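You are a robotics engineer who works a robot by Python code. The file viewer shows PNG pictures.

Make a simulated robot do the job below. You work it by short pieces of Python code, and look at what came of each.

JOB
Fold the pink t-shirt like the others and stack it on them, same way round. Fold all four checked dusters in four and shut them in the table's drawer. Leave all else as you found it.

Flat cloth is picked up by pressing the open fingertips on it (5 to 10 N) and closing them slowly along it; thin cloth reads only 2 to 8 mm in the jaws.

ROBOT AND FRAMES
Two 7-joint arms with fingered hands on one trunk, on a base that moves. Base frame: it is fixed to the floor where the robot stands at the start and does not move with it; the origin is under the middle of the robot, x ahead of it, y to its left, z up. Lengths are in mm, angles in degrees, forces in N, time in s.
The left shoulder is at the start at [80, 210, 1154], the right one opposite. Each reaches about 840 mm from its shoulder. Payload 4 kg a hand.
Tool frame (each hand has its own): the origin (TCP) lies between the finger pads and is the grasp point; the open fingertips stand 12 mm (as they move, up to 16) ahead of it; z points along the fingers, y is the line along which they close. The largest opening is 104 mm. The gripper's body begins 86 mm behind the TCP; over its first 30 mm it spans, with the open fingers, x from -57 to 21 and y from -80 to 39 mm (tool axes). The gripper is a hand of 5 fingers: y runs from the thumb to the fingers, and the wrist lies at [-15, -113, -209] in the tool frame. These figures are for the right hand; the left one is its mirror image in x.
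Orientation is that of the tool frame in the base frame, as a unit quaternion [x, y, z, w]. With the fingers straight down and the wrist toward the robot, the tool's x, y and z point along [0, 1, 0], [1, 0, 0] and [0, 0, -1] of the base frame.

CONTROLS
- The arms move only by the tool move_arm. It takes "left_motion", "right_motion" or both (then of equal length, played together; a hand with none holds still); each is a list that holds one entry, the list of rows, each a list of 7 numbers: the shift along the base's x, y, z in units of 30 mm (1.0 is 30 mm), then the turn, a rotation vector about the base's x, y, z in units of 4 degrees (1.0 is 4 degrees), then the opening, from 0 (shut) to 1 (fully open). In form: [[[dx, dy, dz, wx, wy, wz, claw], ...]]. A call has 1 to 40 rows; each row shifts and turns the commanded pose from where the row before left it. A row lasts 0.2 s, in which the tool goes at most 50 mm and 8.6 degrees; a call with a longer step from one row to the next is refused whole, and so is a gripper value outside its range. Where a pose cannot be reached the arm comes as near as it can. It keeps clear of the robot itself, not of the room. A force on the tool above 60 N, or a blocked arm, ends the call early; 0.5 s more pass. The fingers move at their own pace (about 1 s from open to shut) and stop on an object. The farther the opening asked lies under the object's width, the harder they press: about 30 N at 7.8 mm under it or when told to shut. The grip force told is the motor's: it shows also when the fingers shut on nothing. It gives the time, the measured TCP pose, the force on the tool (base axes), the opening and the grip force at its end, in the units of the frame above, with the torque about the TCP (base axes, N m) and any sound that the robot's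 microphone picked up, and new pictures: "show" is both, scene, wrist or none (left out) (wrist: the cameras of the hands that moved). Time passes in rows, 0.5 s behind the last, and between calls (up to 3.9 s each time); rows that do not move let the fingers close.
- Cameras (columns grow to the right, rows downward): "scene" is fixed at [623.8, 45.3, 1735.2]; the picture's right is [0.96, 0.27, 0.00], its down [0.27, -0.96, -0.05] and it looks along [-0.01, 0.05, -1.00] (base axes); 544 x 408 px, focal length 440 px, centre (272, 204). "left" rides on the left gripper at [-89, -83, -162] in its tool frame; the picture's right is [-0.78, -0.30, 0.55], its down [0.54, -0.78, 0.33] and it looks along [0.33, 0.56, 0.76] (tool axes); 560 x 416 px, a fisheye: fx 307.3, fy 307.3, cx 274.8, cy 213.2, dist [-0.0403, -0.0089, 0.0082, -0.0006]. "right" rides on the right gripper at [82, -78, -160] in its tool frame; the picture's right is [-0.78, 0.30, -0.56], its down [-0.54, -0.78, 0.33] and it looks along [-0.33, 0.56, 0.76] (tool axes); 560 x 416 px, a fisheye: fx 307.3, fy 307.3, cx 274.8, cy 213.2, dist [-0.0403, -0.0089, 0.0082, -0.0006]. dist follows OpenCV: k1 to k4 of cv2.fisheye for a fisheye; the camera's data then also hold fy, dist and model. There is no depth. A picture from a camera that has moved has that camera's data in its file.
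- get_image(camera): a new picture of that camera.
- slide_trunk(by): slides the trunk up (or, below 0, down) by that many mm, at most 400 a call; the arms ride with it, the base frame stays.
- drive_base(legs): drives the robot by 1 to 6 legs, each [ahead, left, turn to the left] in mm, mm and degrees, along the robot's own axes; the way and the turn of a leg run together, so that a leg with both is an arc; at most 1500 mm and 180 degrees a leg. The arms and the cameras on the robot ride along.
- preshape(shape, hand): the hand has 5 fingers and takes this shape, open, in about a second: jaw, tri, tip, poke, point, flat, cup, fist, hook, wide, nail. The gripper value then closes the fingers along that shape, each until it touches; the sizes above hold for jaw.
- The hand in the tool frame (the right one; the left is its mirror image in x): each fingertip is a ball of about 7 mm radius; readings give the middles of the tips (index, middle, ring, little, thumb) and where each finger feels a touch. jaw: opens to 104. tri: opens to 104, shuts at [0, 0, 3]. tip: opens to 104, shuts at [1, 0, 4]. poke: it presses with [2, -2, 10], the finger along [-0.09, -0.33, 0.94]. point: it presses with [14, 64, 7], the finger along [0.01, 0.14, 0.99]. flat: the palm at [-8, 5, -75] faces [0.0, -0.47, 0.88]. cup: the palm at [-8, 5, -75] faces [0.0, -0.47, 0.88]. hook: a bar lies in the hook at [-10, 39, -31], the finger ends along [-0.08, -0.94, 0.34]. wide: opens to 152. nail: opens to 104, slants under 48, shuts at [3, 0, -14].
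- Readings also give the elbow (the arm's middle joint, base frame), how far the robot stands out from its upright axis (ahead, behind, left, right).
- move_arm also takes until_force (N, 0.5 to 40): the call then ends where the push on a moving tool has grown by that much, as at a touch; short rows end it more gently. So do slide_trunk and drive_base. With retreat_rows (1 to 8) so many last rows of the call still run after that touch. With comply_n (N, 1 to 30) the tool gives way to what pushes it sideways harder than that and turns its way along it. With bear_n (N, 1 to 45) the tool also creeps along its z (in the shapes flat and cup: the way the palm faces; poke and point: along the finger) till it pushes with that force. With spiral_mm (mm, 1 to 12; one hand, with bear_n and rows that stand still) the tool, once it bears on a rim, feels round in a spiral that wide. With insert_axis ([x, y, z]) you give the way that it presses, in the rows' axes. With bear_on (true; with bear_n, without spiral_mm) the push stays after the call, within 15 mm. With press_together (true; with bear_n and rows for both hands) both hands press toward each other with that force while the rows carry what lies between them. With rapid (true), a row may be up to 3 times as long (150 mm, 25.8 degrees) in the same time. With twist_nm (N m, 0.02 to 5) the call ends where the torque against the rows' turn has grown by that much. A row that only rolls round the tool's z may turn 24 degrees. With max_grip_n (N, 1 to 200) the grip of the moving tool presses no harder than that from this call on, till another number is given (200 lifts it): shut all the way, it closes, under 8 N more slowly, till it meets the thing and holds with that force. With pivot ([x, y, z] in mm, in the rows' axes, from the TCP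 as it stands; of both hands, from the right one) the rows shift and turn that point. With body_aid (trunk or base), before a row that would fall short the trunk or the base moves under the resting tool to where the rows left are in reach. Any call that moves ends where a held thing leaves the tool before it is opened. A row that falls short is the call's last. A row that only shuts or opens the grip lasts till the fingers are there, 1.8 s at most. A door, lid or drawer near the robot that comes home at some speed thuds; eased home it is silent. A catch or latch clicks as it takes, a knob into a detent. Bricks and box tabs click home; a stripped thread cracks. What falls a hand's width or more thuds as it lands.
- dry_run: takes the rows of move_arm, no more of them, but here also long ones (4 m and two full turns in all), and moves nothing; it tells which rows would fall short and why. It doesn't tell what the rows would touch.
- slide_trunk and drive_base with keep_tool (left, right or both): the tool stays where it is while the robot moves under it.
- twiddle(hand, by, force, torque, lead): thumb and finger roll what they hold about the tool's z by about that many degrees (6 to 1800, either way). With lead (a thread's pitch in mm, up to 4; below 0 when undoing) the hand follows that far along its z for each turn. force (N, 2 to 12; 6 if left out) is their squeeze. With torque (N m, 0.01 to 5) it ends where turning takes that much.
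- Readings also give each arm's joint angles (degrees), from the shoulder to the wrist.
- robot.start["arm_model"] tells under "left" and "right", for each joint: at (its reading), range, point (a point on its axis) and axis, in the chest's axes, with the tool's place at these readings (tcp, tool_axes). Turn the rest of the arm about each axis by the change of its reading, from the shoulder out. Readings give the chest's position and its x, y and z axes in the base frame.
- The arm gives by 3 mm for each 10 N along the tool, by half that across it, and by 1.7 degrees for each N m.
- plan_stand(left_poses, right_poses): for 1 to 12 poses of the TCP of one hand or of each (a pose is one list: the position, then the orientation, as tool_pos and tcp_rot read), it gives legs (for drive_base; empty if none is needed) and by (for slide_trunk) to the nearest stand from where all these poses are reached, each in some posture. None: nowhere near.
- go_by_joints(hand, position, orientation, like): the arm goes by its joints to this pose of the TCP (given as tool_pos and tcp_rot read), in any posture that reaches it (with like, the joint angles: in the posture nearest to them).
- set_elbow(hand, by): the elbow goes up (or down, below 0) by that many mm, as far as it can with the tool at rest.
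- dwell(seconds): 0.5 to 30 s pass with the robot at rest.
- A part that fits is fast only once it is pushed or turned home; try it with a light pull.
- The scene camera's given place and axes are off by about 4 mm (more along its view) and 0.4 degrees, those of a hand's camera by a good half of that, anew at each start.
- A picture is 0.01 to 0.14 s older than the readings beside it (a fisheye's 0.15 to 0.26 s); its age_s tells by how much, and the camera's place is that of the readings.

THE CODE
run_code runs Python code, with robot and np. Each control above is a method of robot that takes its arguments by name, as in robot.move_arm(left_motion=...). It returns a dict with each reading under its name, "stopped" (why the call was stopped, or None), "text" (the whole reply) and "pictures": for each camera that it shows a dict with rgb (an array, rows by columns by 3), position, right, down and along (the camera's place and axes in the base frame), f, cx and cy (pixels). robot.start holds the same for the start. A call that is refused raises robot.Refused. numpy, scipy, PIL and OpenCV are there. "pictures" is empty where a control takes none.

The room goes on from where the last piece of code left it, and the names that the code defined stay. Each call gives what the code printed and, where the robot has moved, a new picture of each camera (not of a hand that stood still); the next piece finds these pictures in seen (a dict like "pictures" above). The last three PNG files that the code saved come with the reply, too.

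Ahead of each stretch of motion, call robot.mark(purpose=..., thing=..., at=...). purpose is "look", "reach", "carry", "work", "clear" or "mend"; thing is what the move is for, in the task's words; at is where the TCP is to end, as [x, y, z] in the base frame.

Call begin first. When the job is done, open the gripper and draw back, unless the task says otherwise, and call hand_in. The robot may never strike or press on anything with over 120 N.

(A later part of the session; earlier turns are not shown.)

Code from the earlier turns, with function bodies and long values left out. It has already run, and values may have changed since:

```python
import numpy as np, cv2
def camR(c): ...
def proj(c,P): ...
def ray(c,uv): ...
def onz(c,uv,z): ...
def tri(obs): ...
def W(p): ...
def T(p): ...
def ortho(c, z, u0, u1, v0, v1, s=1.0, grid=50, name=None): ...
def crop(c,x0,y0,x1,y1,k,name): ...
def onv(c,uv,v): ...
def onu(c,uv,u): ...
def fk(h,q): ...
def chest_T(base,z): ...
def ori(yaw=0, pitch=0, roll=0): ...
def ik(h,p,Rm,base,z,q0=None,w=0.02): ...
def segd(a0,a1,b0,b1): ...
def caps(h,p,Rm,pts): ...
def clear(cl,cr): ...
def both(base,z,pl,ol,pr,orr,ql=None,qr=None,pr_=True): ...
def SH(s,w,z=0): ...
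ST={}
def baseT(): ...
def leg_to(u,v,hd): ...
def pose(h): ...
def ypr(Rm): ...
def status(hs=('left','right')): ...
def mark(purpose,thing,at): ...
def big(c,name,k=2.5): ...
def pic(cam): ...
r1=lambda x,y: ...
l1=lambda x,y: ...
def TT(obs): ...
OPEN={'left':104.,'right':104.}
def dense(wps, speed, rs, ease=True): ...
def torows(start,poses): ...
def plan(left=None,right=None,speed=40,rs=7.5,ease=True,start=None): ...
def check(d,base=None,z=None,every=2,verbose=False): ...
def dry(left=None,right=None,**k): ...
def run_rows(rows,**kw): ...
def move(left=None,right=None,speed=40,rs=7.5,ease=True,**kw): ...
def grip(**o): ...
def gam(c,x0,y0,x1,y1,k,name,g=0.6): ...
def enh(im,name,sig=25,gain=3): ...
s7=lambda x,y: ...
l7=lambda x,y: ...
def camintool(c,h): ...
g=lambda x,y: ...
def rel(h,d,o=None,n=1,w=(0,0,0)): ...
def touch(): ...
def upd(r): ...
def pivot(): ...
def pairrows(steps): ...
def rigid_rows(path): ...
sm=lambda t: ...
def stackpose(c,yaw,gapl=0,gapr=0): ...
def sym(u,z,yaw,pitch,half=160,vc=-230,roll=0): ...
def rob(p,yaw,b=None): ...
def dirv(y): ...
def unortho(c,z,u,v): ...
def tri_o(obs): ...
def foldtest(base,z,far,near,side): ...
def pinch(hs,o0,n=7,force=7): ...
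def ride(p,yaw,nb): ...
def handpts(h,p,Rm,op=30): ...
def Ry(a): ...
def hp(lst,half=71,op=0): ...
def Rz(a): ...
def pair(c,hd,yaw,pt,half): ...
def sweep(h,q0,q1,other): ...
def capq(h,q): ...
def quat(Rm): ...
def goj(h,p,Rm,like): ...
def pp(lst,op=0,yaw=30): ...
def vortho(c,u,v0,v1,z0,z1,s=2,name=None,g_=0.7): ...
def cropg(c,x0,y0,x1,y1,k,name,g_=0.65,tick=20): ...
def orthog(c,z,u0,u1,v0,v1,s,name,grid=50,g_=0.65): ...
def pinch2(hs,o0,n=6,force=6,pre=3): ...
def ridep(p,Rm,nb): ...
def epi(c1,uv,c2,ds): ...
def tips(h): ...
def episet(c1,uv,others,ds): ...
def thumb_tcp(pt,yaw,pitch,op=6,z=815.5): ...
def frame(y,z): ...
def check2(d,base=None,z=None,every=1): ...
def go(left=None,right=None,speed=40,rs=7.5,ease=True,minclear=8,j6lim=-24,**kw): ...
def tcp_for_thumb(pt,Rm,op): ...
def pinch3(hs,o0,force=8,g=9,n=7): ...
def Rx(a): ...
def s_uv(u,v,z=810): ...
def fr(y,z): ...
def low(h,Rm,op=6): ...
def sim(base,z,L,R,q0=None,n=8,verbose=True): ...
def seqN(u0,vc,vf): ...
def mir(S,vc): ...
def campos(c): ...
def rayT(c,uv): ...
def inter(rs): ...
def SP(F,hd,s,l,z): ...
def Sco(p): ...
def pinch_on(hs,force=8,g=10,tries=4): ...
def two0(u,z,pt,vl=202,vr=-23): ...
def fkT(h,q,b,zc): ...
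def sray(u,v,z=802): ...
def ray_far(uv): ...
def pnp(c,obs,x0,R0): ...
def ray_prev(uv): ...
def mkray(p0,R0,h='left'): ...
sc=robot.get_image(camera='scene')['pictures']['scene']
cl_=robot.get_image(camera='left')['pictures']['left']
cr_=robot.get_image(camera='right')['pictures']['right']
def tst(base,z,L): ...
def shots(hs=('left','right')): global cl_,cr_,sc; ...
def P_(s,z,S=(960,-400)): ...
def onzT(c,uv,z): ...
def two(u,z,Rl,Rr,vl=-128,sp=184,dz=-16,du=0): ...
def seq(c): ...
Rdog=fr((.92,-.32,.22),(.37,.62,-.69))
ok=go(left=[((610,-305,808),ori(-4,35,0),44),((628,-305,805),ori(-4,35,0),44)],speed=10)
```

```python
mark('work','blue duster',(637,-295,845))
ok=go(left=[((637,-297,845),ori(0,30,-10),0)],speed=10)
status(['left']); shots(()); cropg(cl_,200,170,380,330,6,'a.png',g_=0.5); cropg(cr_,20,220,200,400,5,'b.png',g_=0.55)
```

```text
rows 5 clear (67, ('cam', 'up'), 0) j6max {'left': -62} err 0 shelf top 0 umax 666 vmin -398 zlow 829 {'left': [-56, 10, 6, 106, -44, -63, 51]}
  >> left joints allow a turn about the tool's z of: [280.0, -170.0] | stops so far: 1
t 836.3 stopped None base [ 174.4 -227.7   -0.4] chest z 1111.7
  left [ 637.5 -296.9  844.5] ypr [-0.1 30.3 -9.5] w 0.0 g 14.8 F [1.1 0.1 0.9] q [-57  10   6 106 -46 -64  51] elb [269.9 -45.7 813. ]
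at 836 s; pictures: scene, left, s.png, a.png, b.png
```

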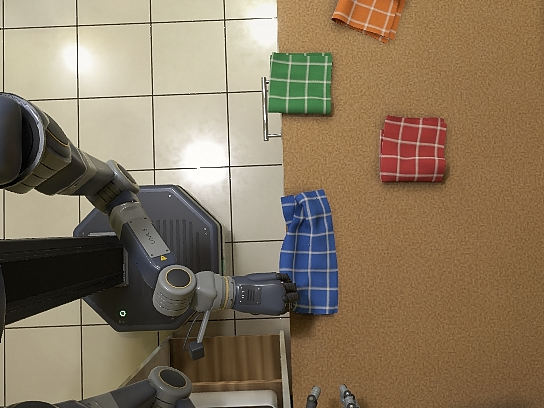

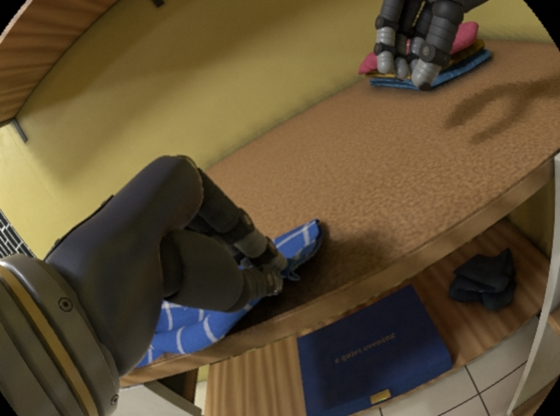

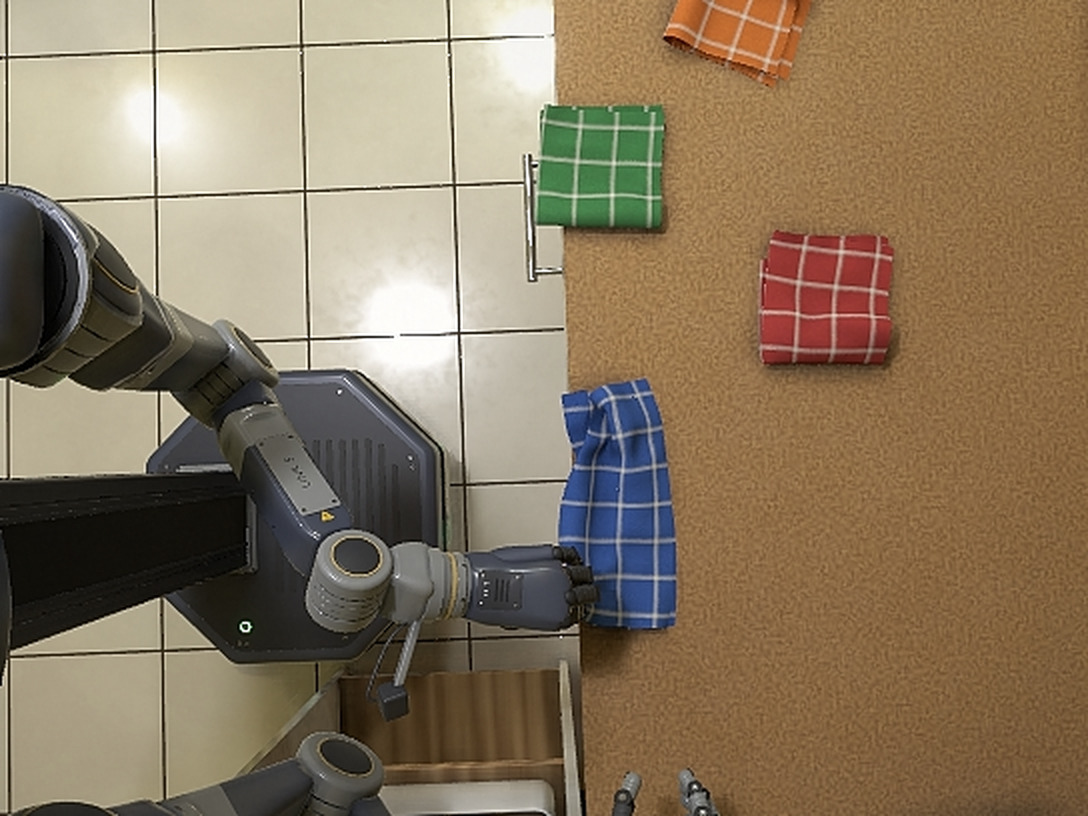

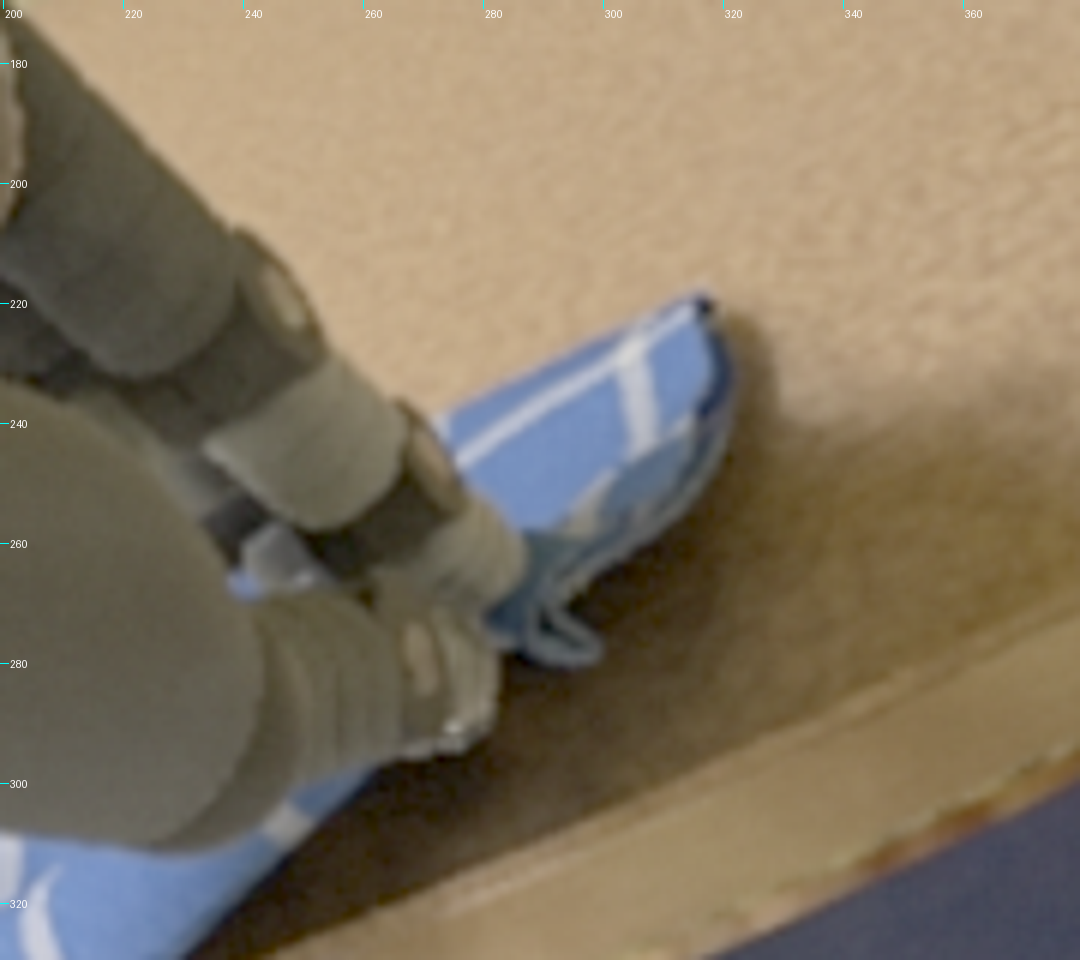

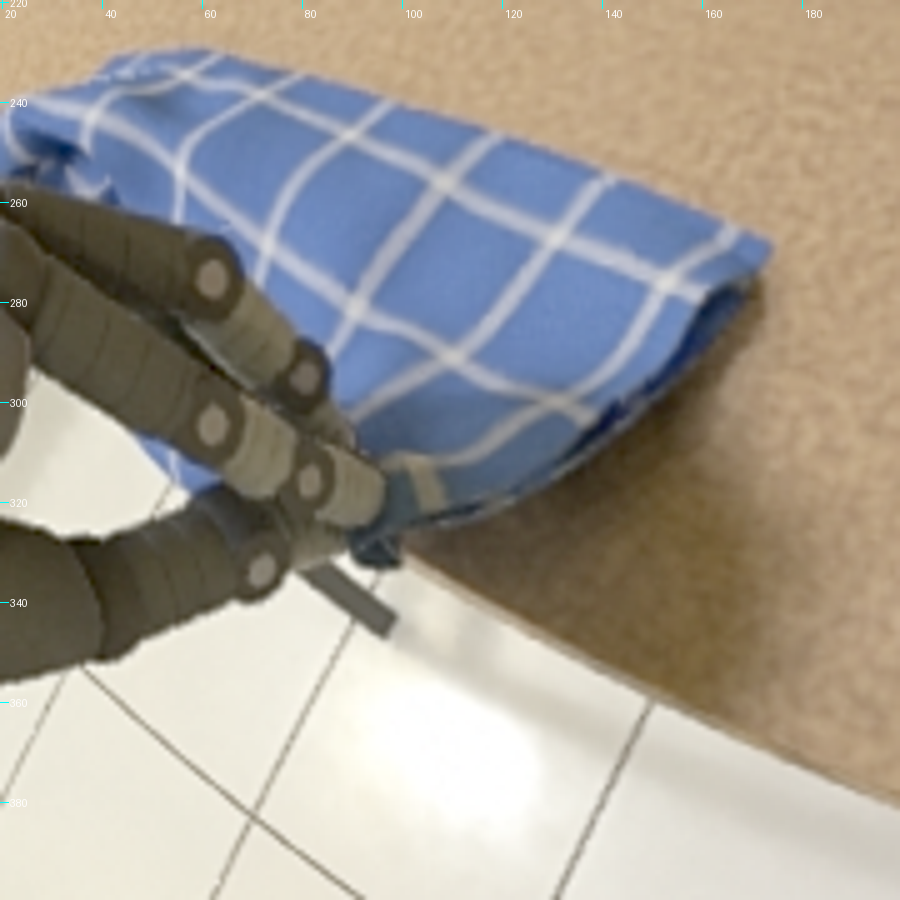

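```python
c_=-196
mark('work','blue duster',(640,c_-21,916))
ok=go(left=[((639,-268,888),ori(10,16,-30),0),((640,c_-21,914),ori(24,0,-52),0)],right=[((715,-410,890),ori(-6,8,42),34),((722,-365,880),ori(-14,10,42),34)],speed=18,rs=6)
status(); shots(('left','right')); orthog(sc,830,580,820,-340,-50,3.6,'s.png')
```

```text
rows 10 clear (110, ('cam', 'up'), 0) j6max {'left': -64, 'right': -70} err 0 shelf top 0 umax 760 vmin -649 zlow 860 {'left': [-43, 9, 23, 125, 0, -72, 61], 'right': [1, 17, 7, 107, 28, -70, 20]}
  >> left joints allow a turn about the tool's z of: [250.0, -220.0] | right joints allow a turn about the tool's z of: [70.0, -200.0] | stops so far: 1
t 839.3 stopped None base [ 174.4 -227.7   -0.4] chest z 1111.6
  left [ 640.5 -217.4  914.1] ypr [ 24.2   0.  -51.9] w 0.0 g 14.5 F [0.3 0.7 1.3] q [-47   9  26 125  -1 -72  61] elb [267.4 -43.8 813. ]
  right [ 721.6 -364.9  879.9] ypr [-13.7  10.   41.7] w 31.4 g 0.1 F [-0.   0.9 -0.2] q [  2  16   7 108  28 -71  20] elb [ 318.9 -436.4  818. ]
at 839 s; pictures: scene, right, left, l.png, r.png, s.png
```

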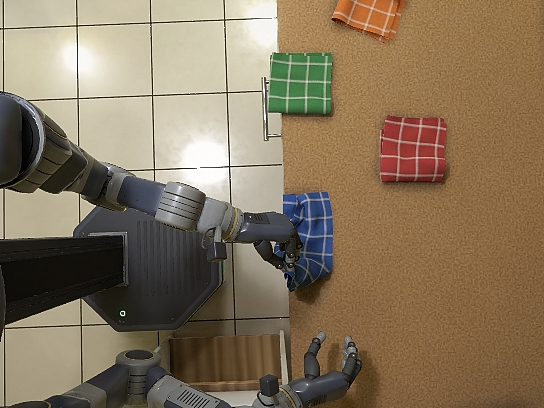

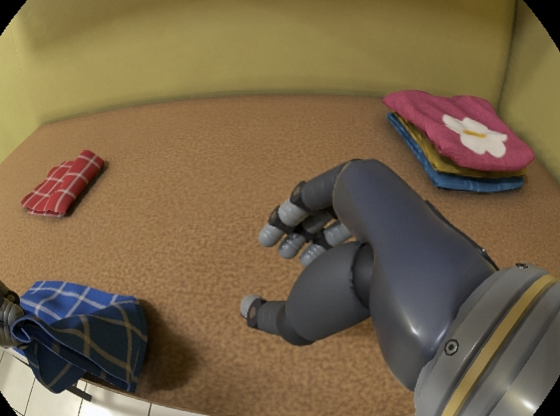

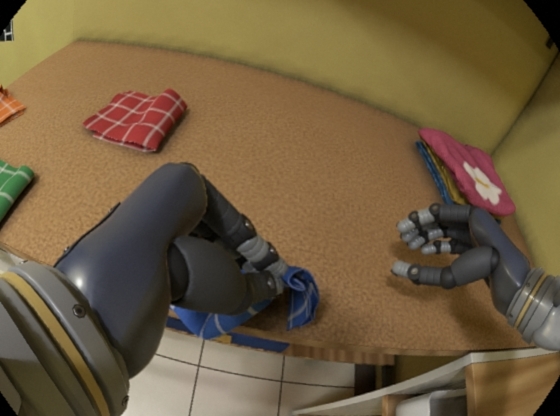

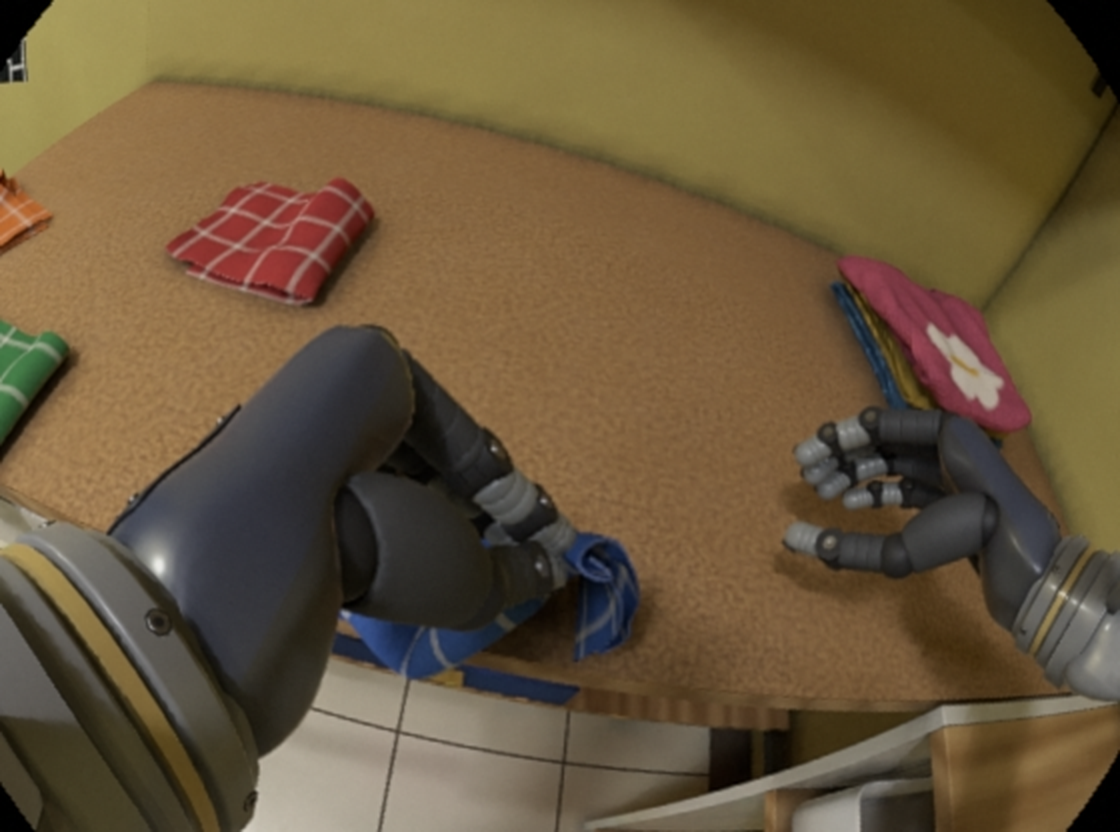

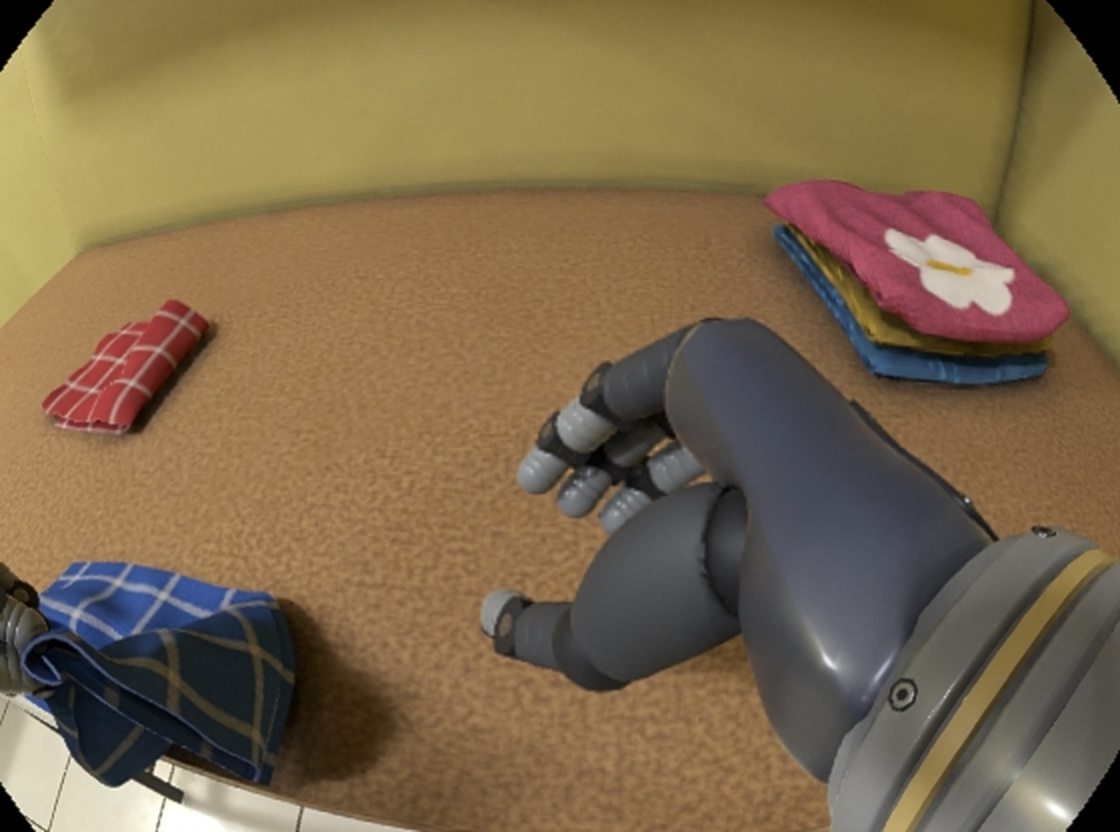

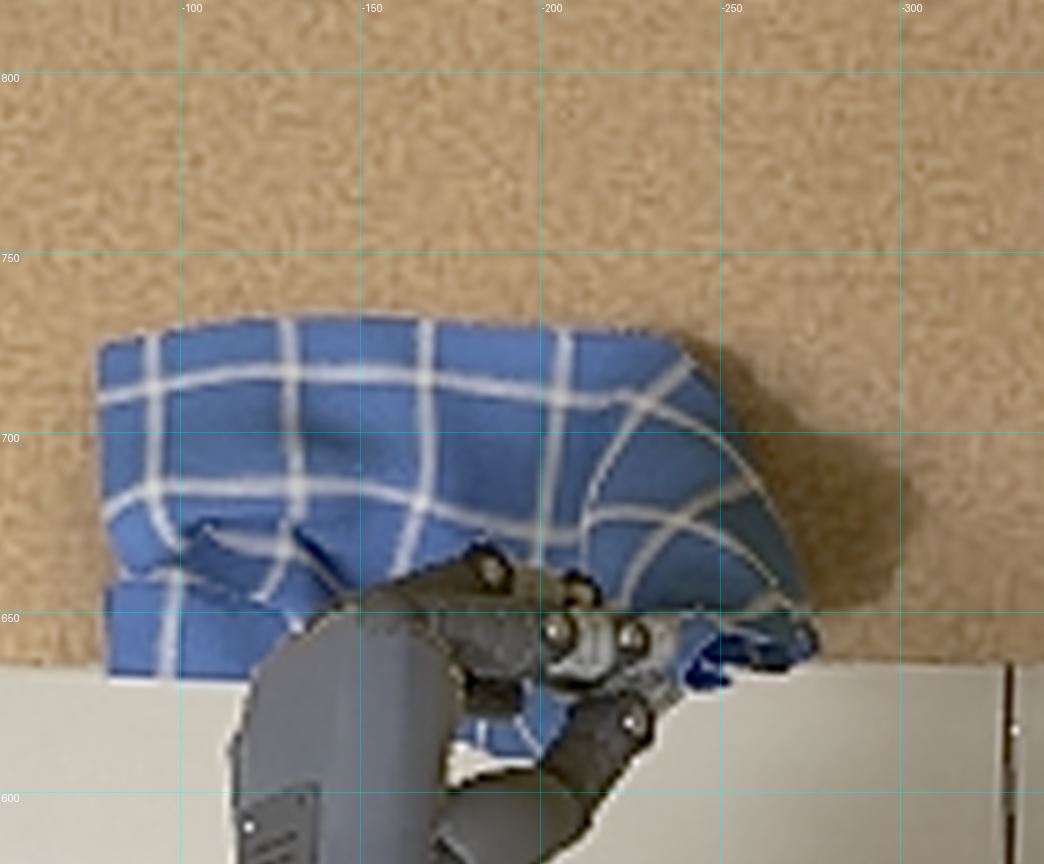

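```python
cropg(cr_,0,270,170,410,6.5,'a.png',g_=0.45,tick=10)
cropg(cl_,260,250,340,345,10,'b.png',g_=0.5,tick=10)
orthog(sc,830,610,730,-300,-200,9,'c.png',grid=20)
print(inter([rayT(cr_,(134,391)),rayT(cl_,(288,330))]), inter([rayT(cr_,(134,391)),sray(636,-272,830)]))
```

```text
(array([ 638.9, -261.9,  817.4]), [1.0, 1.0]) (array([ 636.9, -269. ,  831.3]), [0.9, 0.9])
at 839 s; pictures: a.png, b.png, c.png
```

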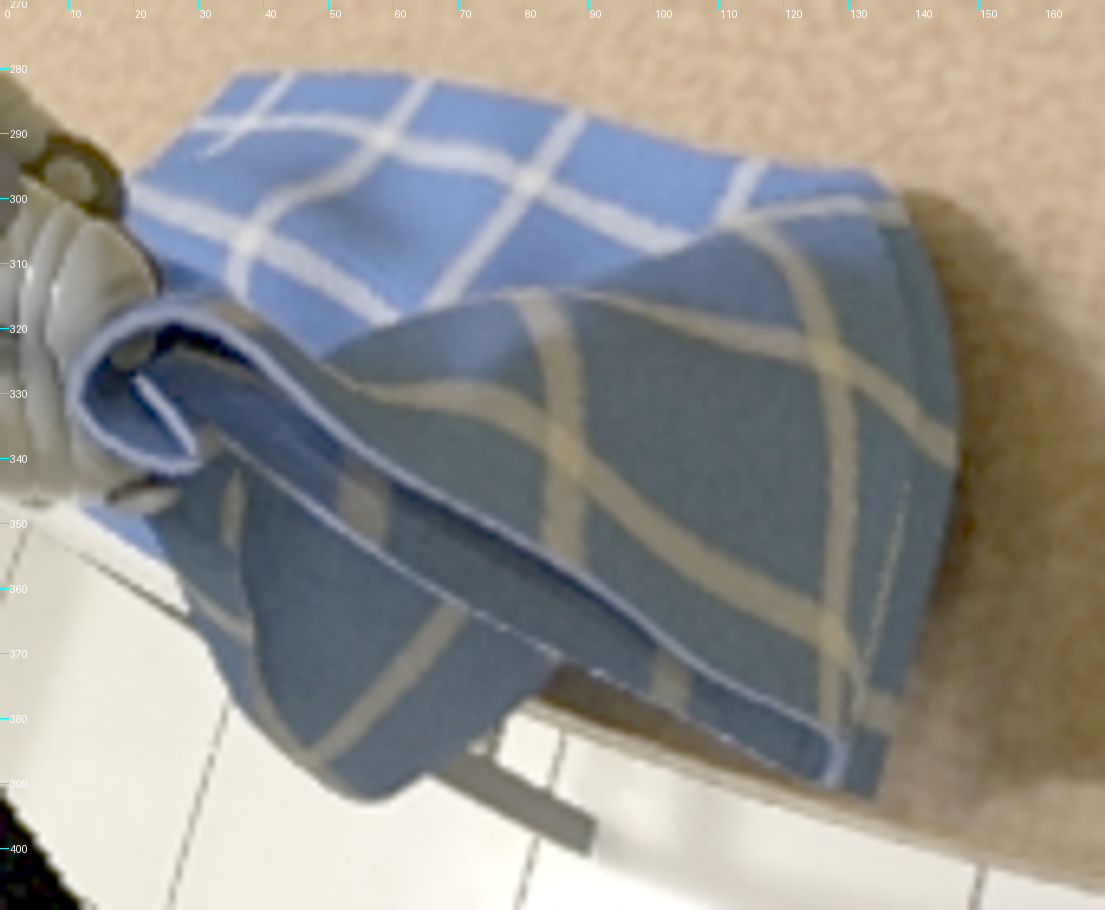

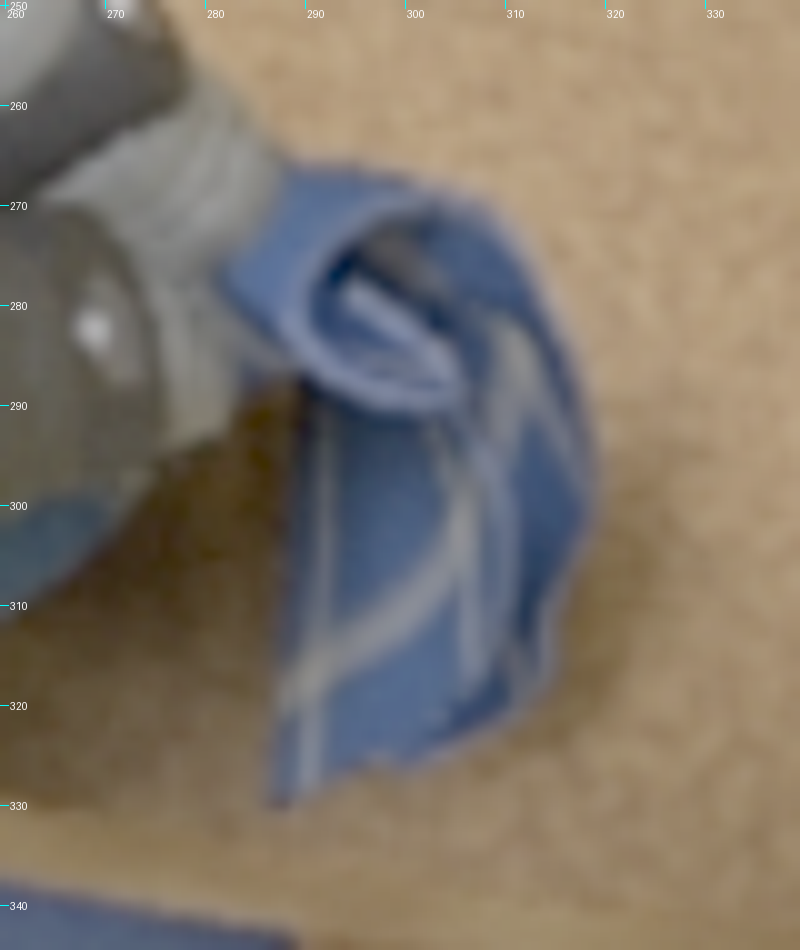

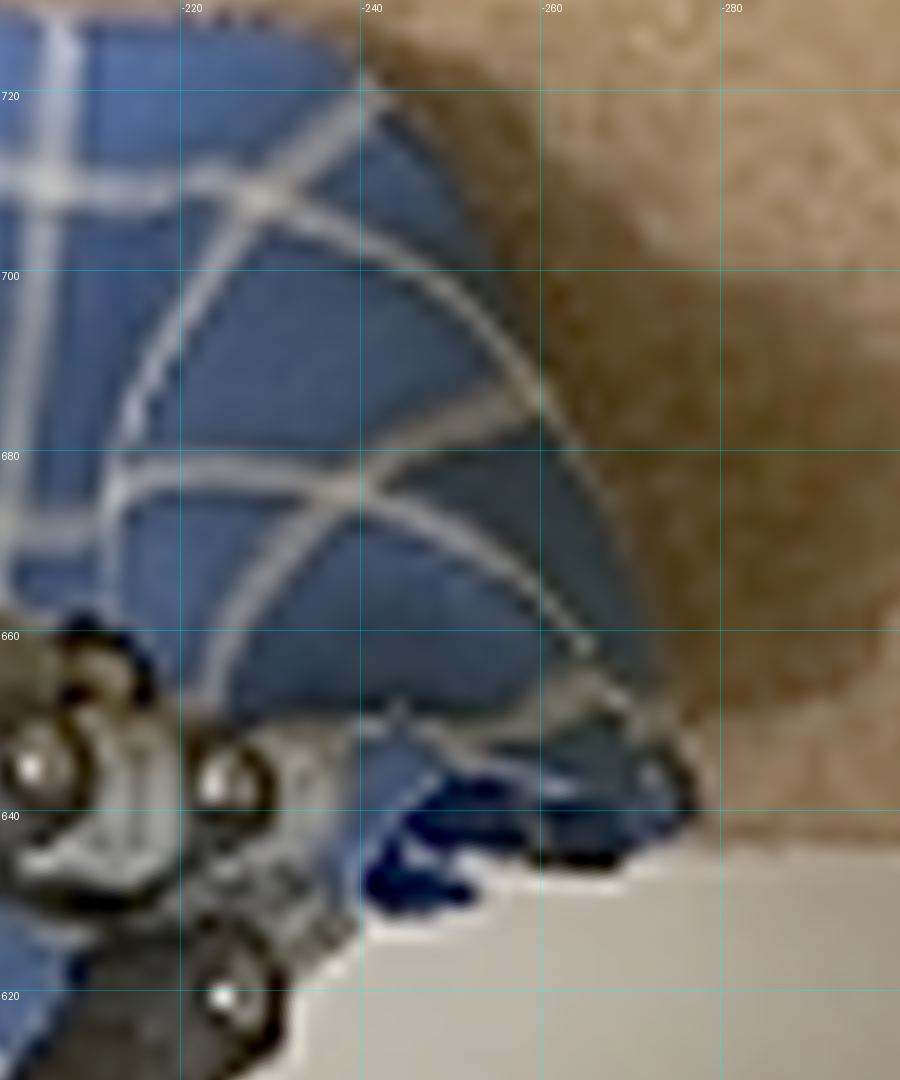

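```python
Q={'1,6':((86,340),(651,-252)),'1,7':((127,367),(654,-266)),'2,7':((126,324),(686,-259)),'2,6':((82,315),(675,-239)),'3,7':((112,303),(708,-229)),'A':((127,384),(641,-277)),'D':((134,391),(635,-266)),'e6':((87,359),(643,-262)),'e5':((38,320),(648,-246))}
for k,(a,b) in Q.items():
    p,e=inter([rayT(cr_,np.array(a)),sray(b[0],b[1],830)]); print(k,p,e[0])
print(np.round(Rdog,2), np.round(pose('right')[1],2))
Ls=[((640,-217,914),ori(24,0,-52)),((660,-222,912),ori(48,0,-68)),((660,-222,912),ori(48,0,-68))]
Rs=[((722,-365,880),ori(-14,10,42)),((700,-320,870),ori(-20,10,42)),((668,-262,848),Rdog)]
sim(baseT(),1112,Ls,Rs)
```

```text
1,6 [ 652.4 -245.1  873.5] 3.6
1,7 [ 653.8 -262.   838. ] 0.2
2,7 [ 685.4 -254.4  845.7] 0.8
2,6 [ 673.  -232.3  872.2] 1.2
3,7 [ 707.6 -225.7  834.3] 0.1
A [ 639.7 -271.4  847.4] 0.6
D [ 637.1 -264.2  822.9] 1.9
e6 [ 641.8 -253.5  875.6] 0.6
e5 [ 645.5 -234.6  911.5] 1.1
[[ 0.1  0.9  0.4]
 [ 0.7 -0.3  0.6]
 [ 0.7  0.2 -0.7]] [[ 0.1  1.   0.3]
 [ 0.8 -0.2  0.6]
 [ 0.7  0.2 -0.7]]
0 clr 126 ('fing', 'fing') err [0, 0] top 0 um 758 [[-46, 9, 27, 125, 0, -72, 61], [1, 17, 7, 107, 28, -70, 20]]
1 clr 64 ('fing', 'fing') err [0, 0] top 0 um 755 [[-58, 1, 18, 118, -42, -59, 114], [-7, 9, 2, 113, 12, -63, 37]]
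2 clr 23 ('fing', 'fing') err [0, 0] top 0 um 727 [[-58, 1, 18, 118, -42, -59, 114], [-14, 0, -4, 115, 3, -50, 46]]
at 839 s; pictures: none, as the robot has not moved
```

```python
mark('work','blue duster',(650,-240,894))
ok=go(left=[((650,-240,894),ori(46,0,-56),0)],speed=10,rs=4)
status(); shots(()); cropg(cr_,0,240,220,410,5,'a.png',g_=0.45,tick=10); cropg(cl_,240,200,380,345,7,'b.png',g_=0.5,tick=10); orthog(sc,830,590,790,-340,-60,4,'s.png',grid=20)
```

```text
rows 7 clear (98, ('fing', 'fing'), 6) j6max {'left': -69} err 0 shelf top 0 umax 675 vmin -265 zlow 870 {'left': [-60, 8, 18, 117, -39, -71, 101]}
  >> left joints allow a turn about the tool's z of: [90.0, -220.0] | stops so far: 1
t 841.4 stopped None base [ 174.4 -227.7   -0.4] chest z 1111.6
  left [ 649.9 -240.1  894.2] ypr [ 45.7  -0.4 -56.2] w 0.0 g 15.0 F [0.2 0.4 2.5] q [-60   8  18 117 -39 -71 101] elb [260.4 -39.5 812. ]
  right [ 721.6 -365.   879.9] ypr [-13.7  10.   41.7] w 31.4 g 0.1 F [-0.3  1.1 -0.6] q [  2  16   7 108  29 -71  20] elb [ 318.9 -436.4  818. ]
at 841 s; pictures: scene, left, a.png, b.png, s.png
```

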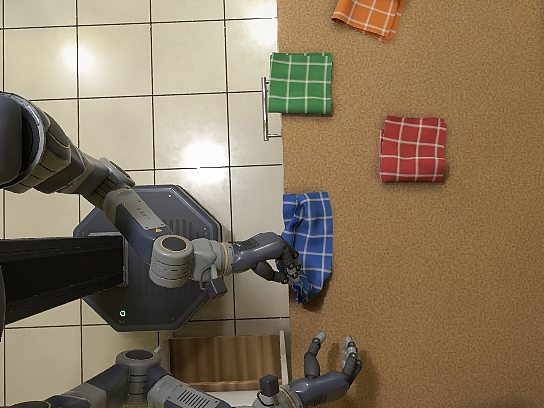

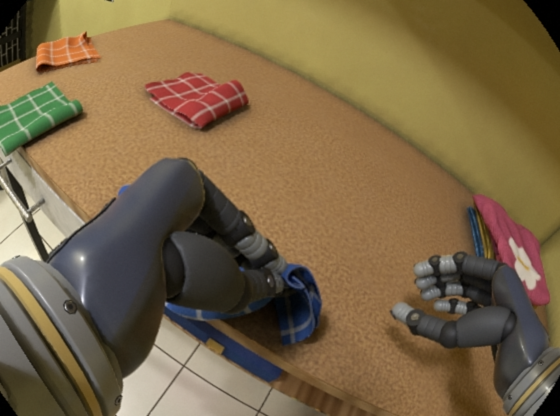

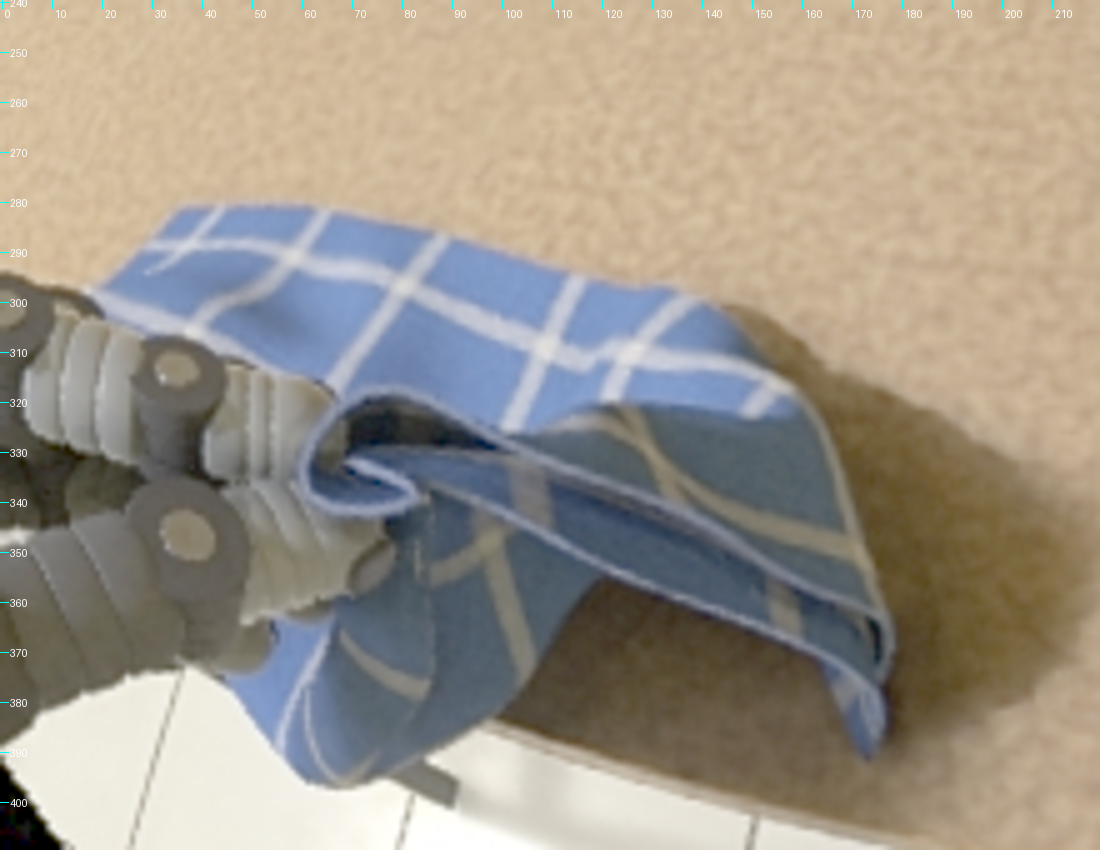

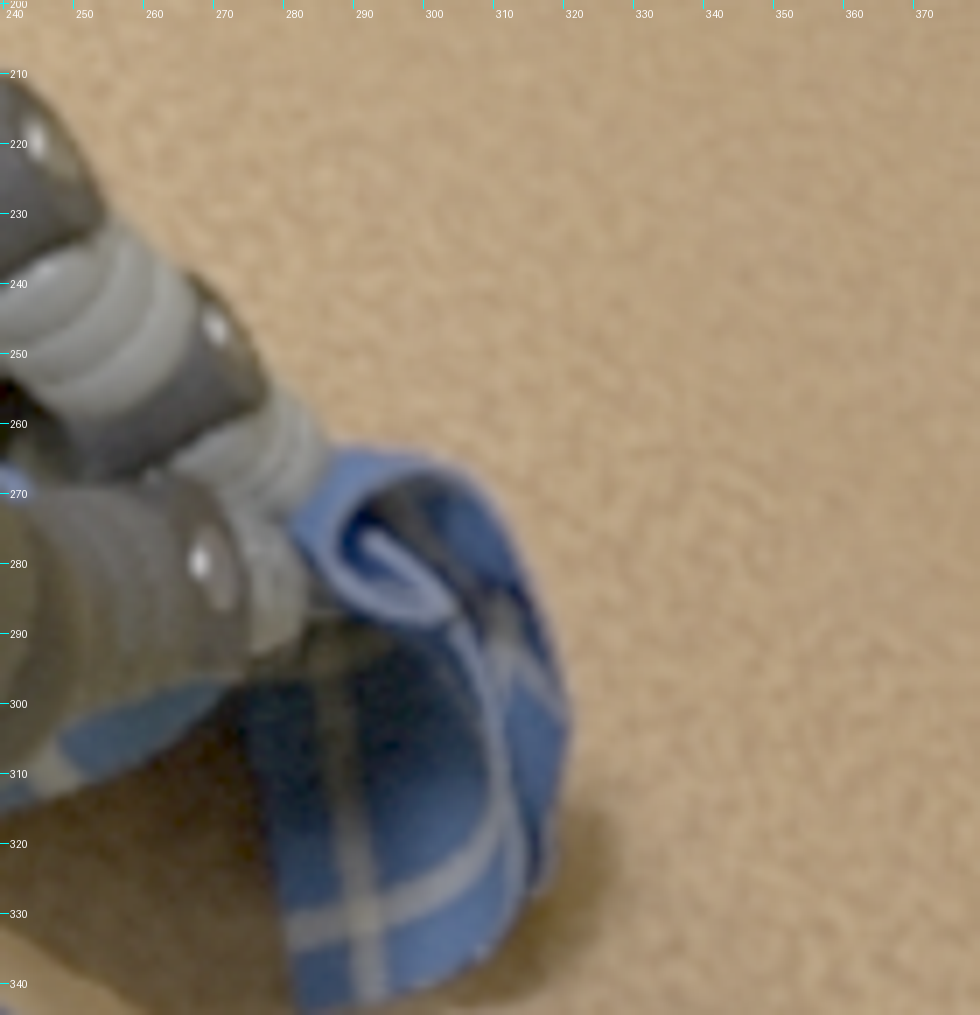

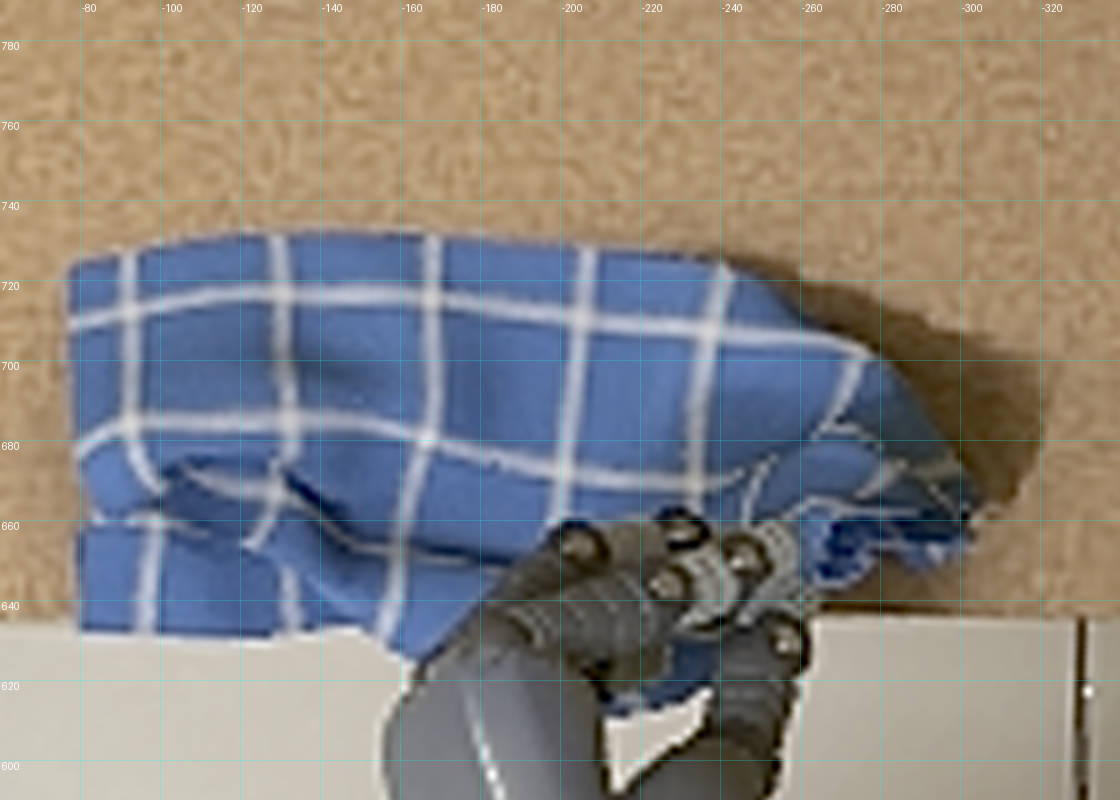

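```python
orthog(sc,830,630,720,-320,-230,11,'c.png',grid=10)
Q={'1,7':((171,351),(673,-297)),'1,6':((134,337),(668,-277)),'2,7':((154,317),(703,-274)),'top e7':((176,365),(661,-302)),'D':((173,390),(648,-292)),'bot e6':((158,368),(655,-292)),'2,6':((120,323),(683,-265))}
for k,(a,b) in Q.items():
    p,e=inter([rayT(cr_,np.array(a)),sray(b[0],b[1],830)]); print(k,p,e[0])
print(inter([rayT(cr_,(173,391)),rayT(cl_,(283,344))]))
for Rc in [fr((.8,-.55,.2),(.5,.62,-.6)),fr((.85,-.45,.25),(.48,.6,-.64))]:
    sim(baseT(),1112,[pose('left')]*2,[((645,-318,868),Rc),((672,-284,843),Rc)])
```

```text
1,7 [ 673.4 -293.2  837.5] 1.1
1,6 [ 669.4 -271.5  857.5] 3.4
2,7 [ 702.3 -270.3  833.9] 0.3
top e7 [ 662.6 -298.7  836.3] 2.1
D [ 649.1 -291.7  813.2] 0.4
bot e6 [ 656.3 -287.9  840.9] 2.0
2,6 [ 680.6 -258.3  859. ] 0.0
(array([ 649.9, -289.3,  806.6]), [0.0, 0.0])
0 clr 34 ('fing', 'fing') err [0, 0] top 0 um 675 [[-59, 8, 18, 117, -38, -71, 101], [-3, -9, -9, 124, 0, -47, 56]]
1 clr 20 ('fing', 'fing') err [0, 0] top 0 um 698 [[-59, 8, 18, 117, -38, -71, 101], [-5, -5, -14, 115, -9, -43, 66]]
0 clr 34 ('fing', 'fing') err [0, 0] top 0 um 675 [[-59, 8, 18, 117, -38, -71, 101], [-3, -9, -7, 124, 4, -47, 46]]
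1 clr 21 ('fing', 'fing') err [0, 0] top 0 um 699 [[-59, 8, 18, 117, -38, -71, 101], [-6, -4, -12, 115, -5, -42, 56]]
at 841 s; pictures: c.png
```

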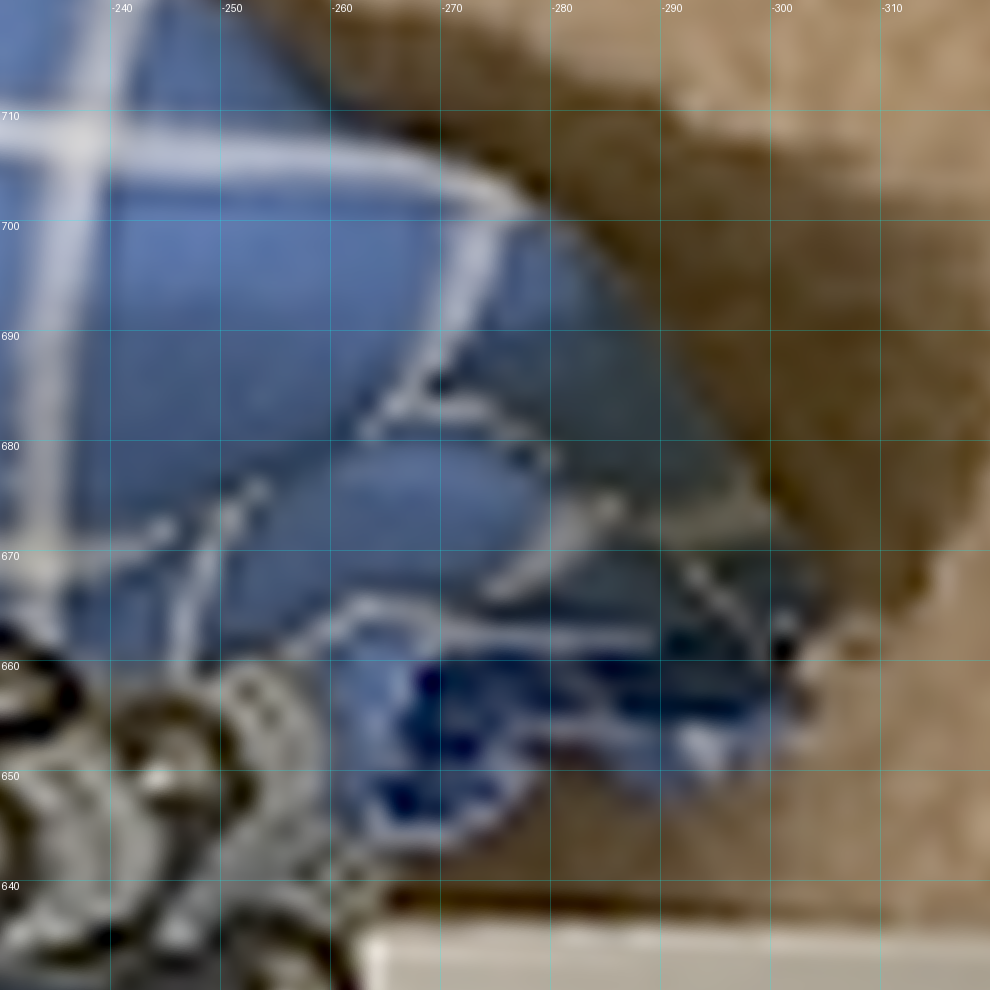

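```python
Rc=fr((.68,-.66,.3),(.62,.45,-.5)); P=np.array([673,-284,838.]); zc=Rc[:,2]
mark('reach','blue duster',tuple(P))
ok=go(right=[((665,-345,880),fr((.82,-.5,.27),(.5,.55,-.62)),34),(P-45*zc,Rc,34),(P-20*zc,Rc,34)],speed=16,rs=5)
status(); shots(()); cropg(cr_,160,160,380,360,4.6,'a.png',g_=0.5,tick=20); cropg(cl_,240,200,400,380,5.6,'b.png',g_=0.5,tick=20); print(tips('right'))
```

```text
rows 10 clear (5, ('wrist', 'cam'), 9) j6max {'right': -40} err 0 shelf top 0 umax 746 vmin -525 zlow 828 {'right': [-6, -11, -22, 115, -45, -40, 95]}
NOT RUN (check)
t 841.4 stopped None base [ 174.4 -227.7   -0.4] chest z 1111.6
  left [ 649.9 -240.1  894.2] ypr [ 45.7  -0.4 -56.2] w 0.0 g 15.0 F [0.2 0.4 2.5] q [-60   8  18 117 -39 -71 101] elb [260.4 -39.5 812. ]
  right [ 721.6 -365.   879.9] ypr [-13.7  10.   41.7] w 31.4 g 0.1 F [-0.3  1.1 -0.6] q [  2  16   7 108  29 -71  20] elb [ 318.9 -436.4  818. ]
[array([ 746. , -362.9,  885. ]), array([ 745. , -376.4,  872.8]), array([ 743.1, -391. ,  866.5]), array([ 740. , -412.1,  865.1]), array([ 698.8, -357.5,  873.3])]
at 841 s; pictures: s.png, a.png, b.png
```

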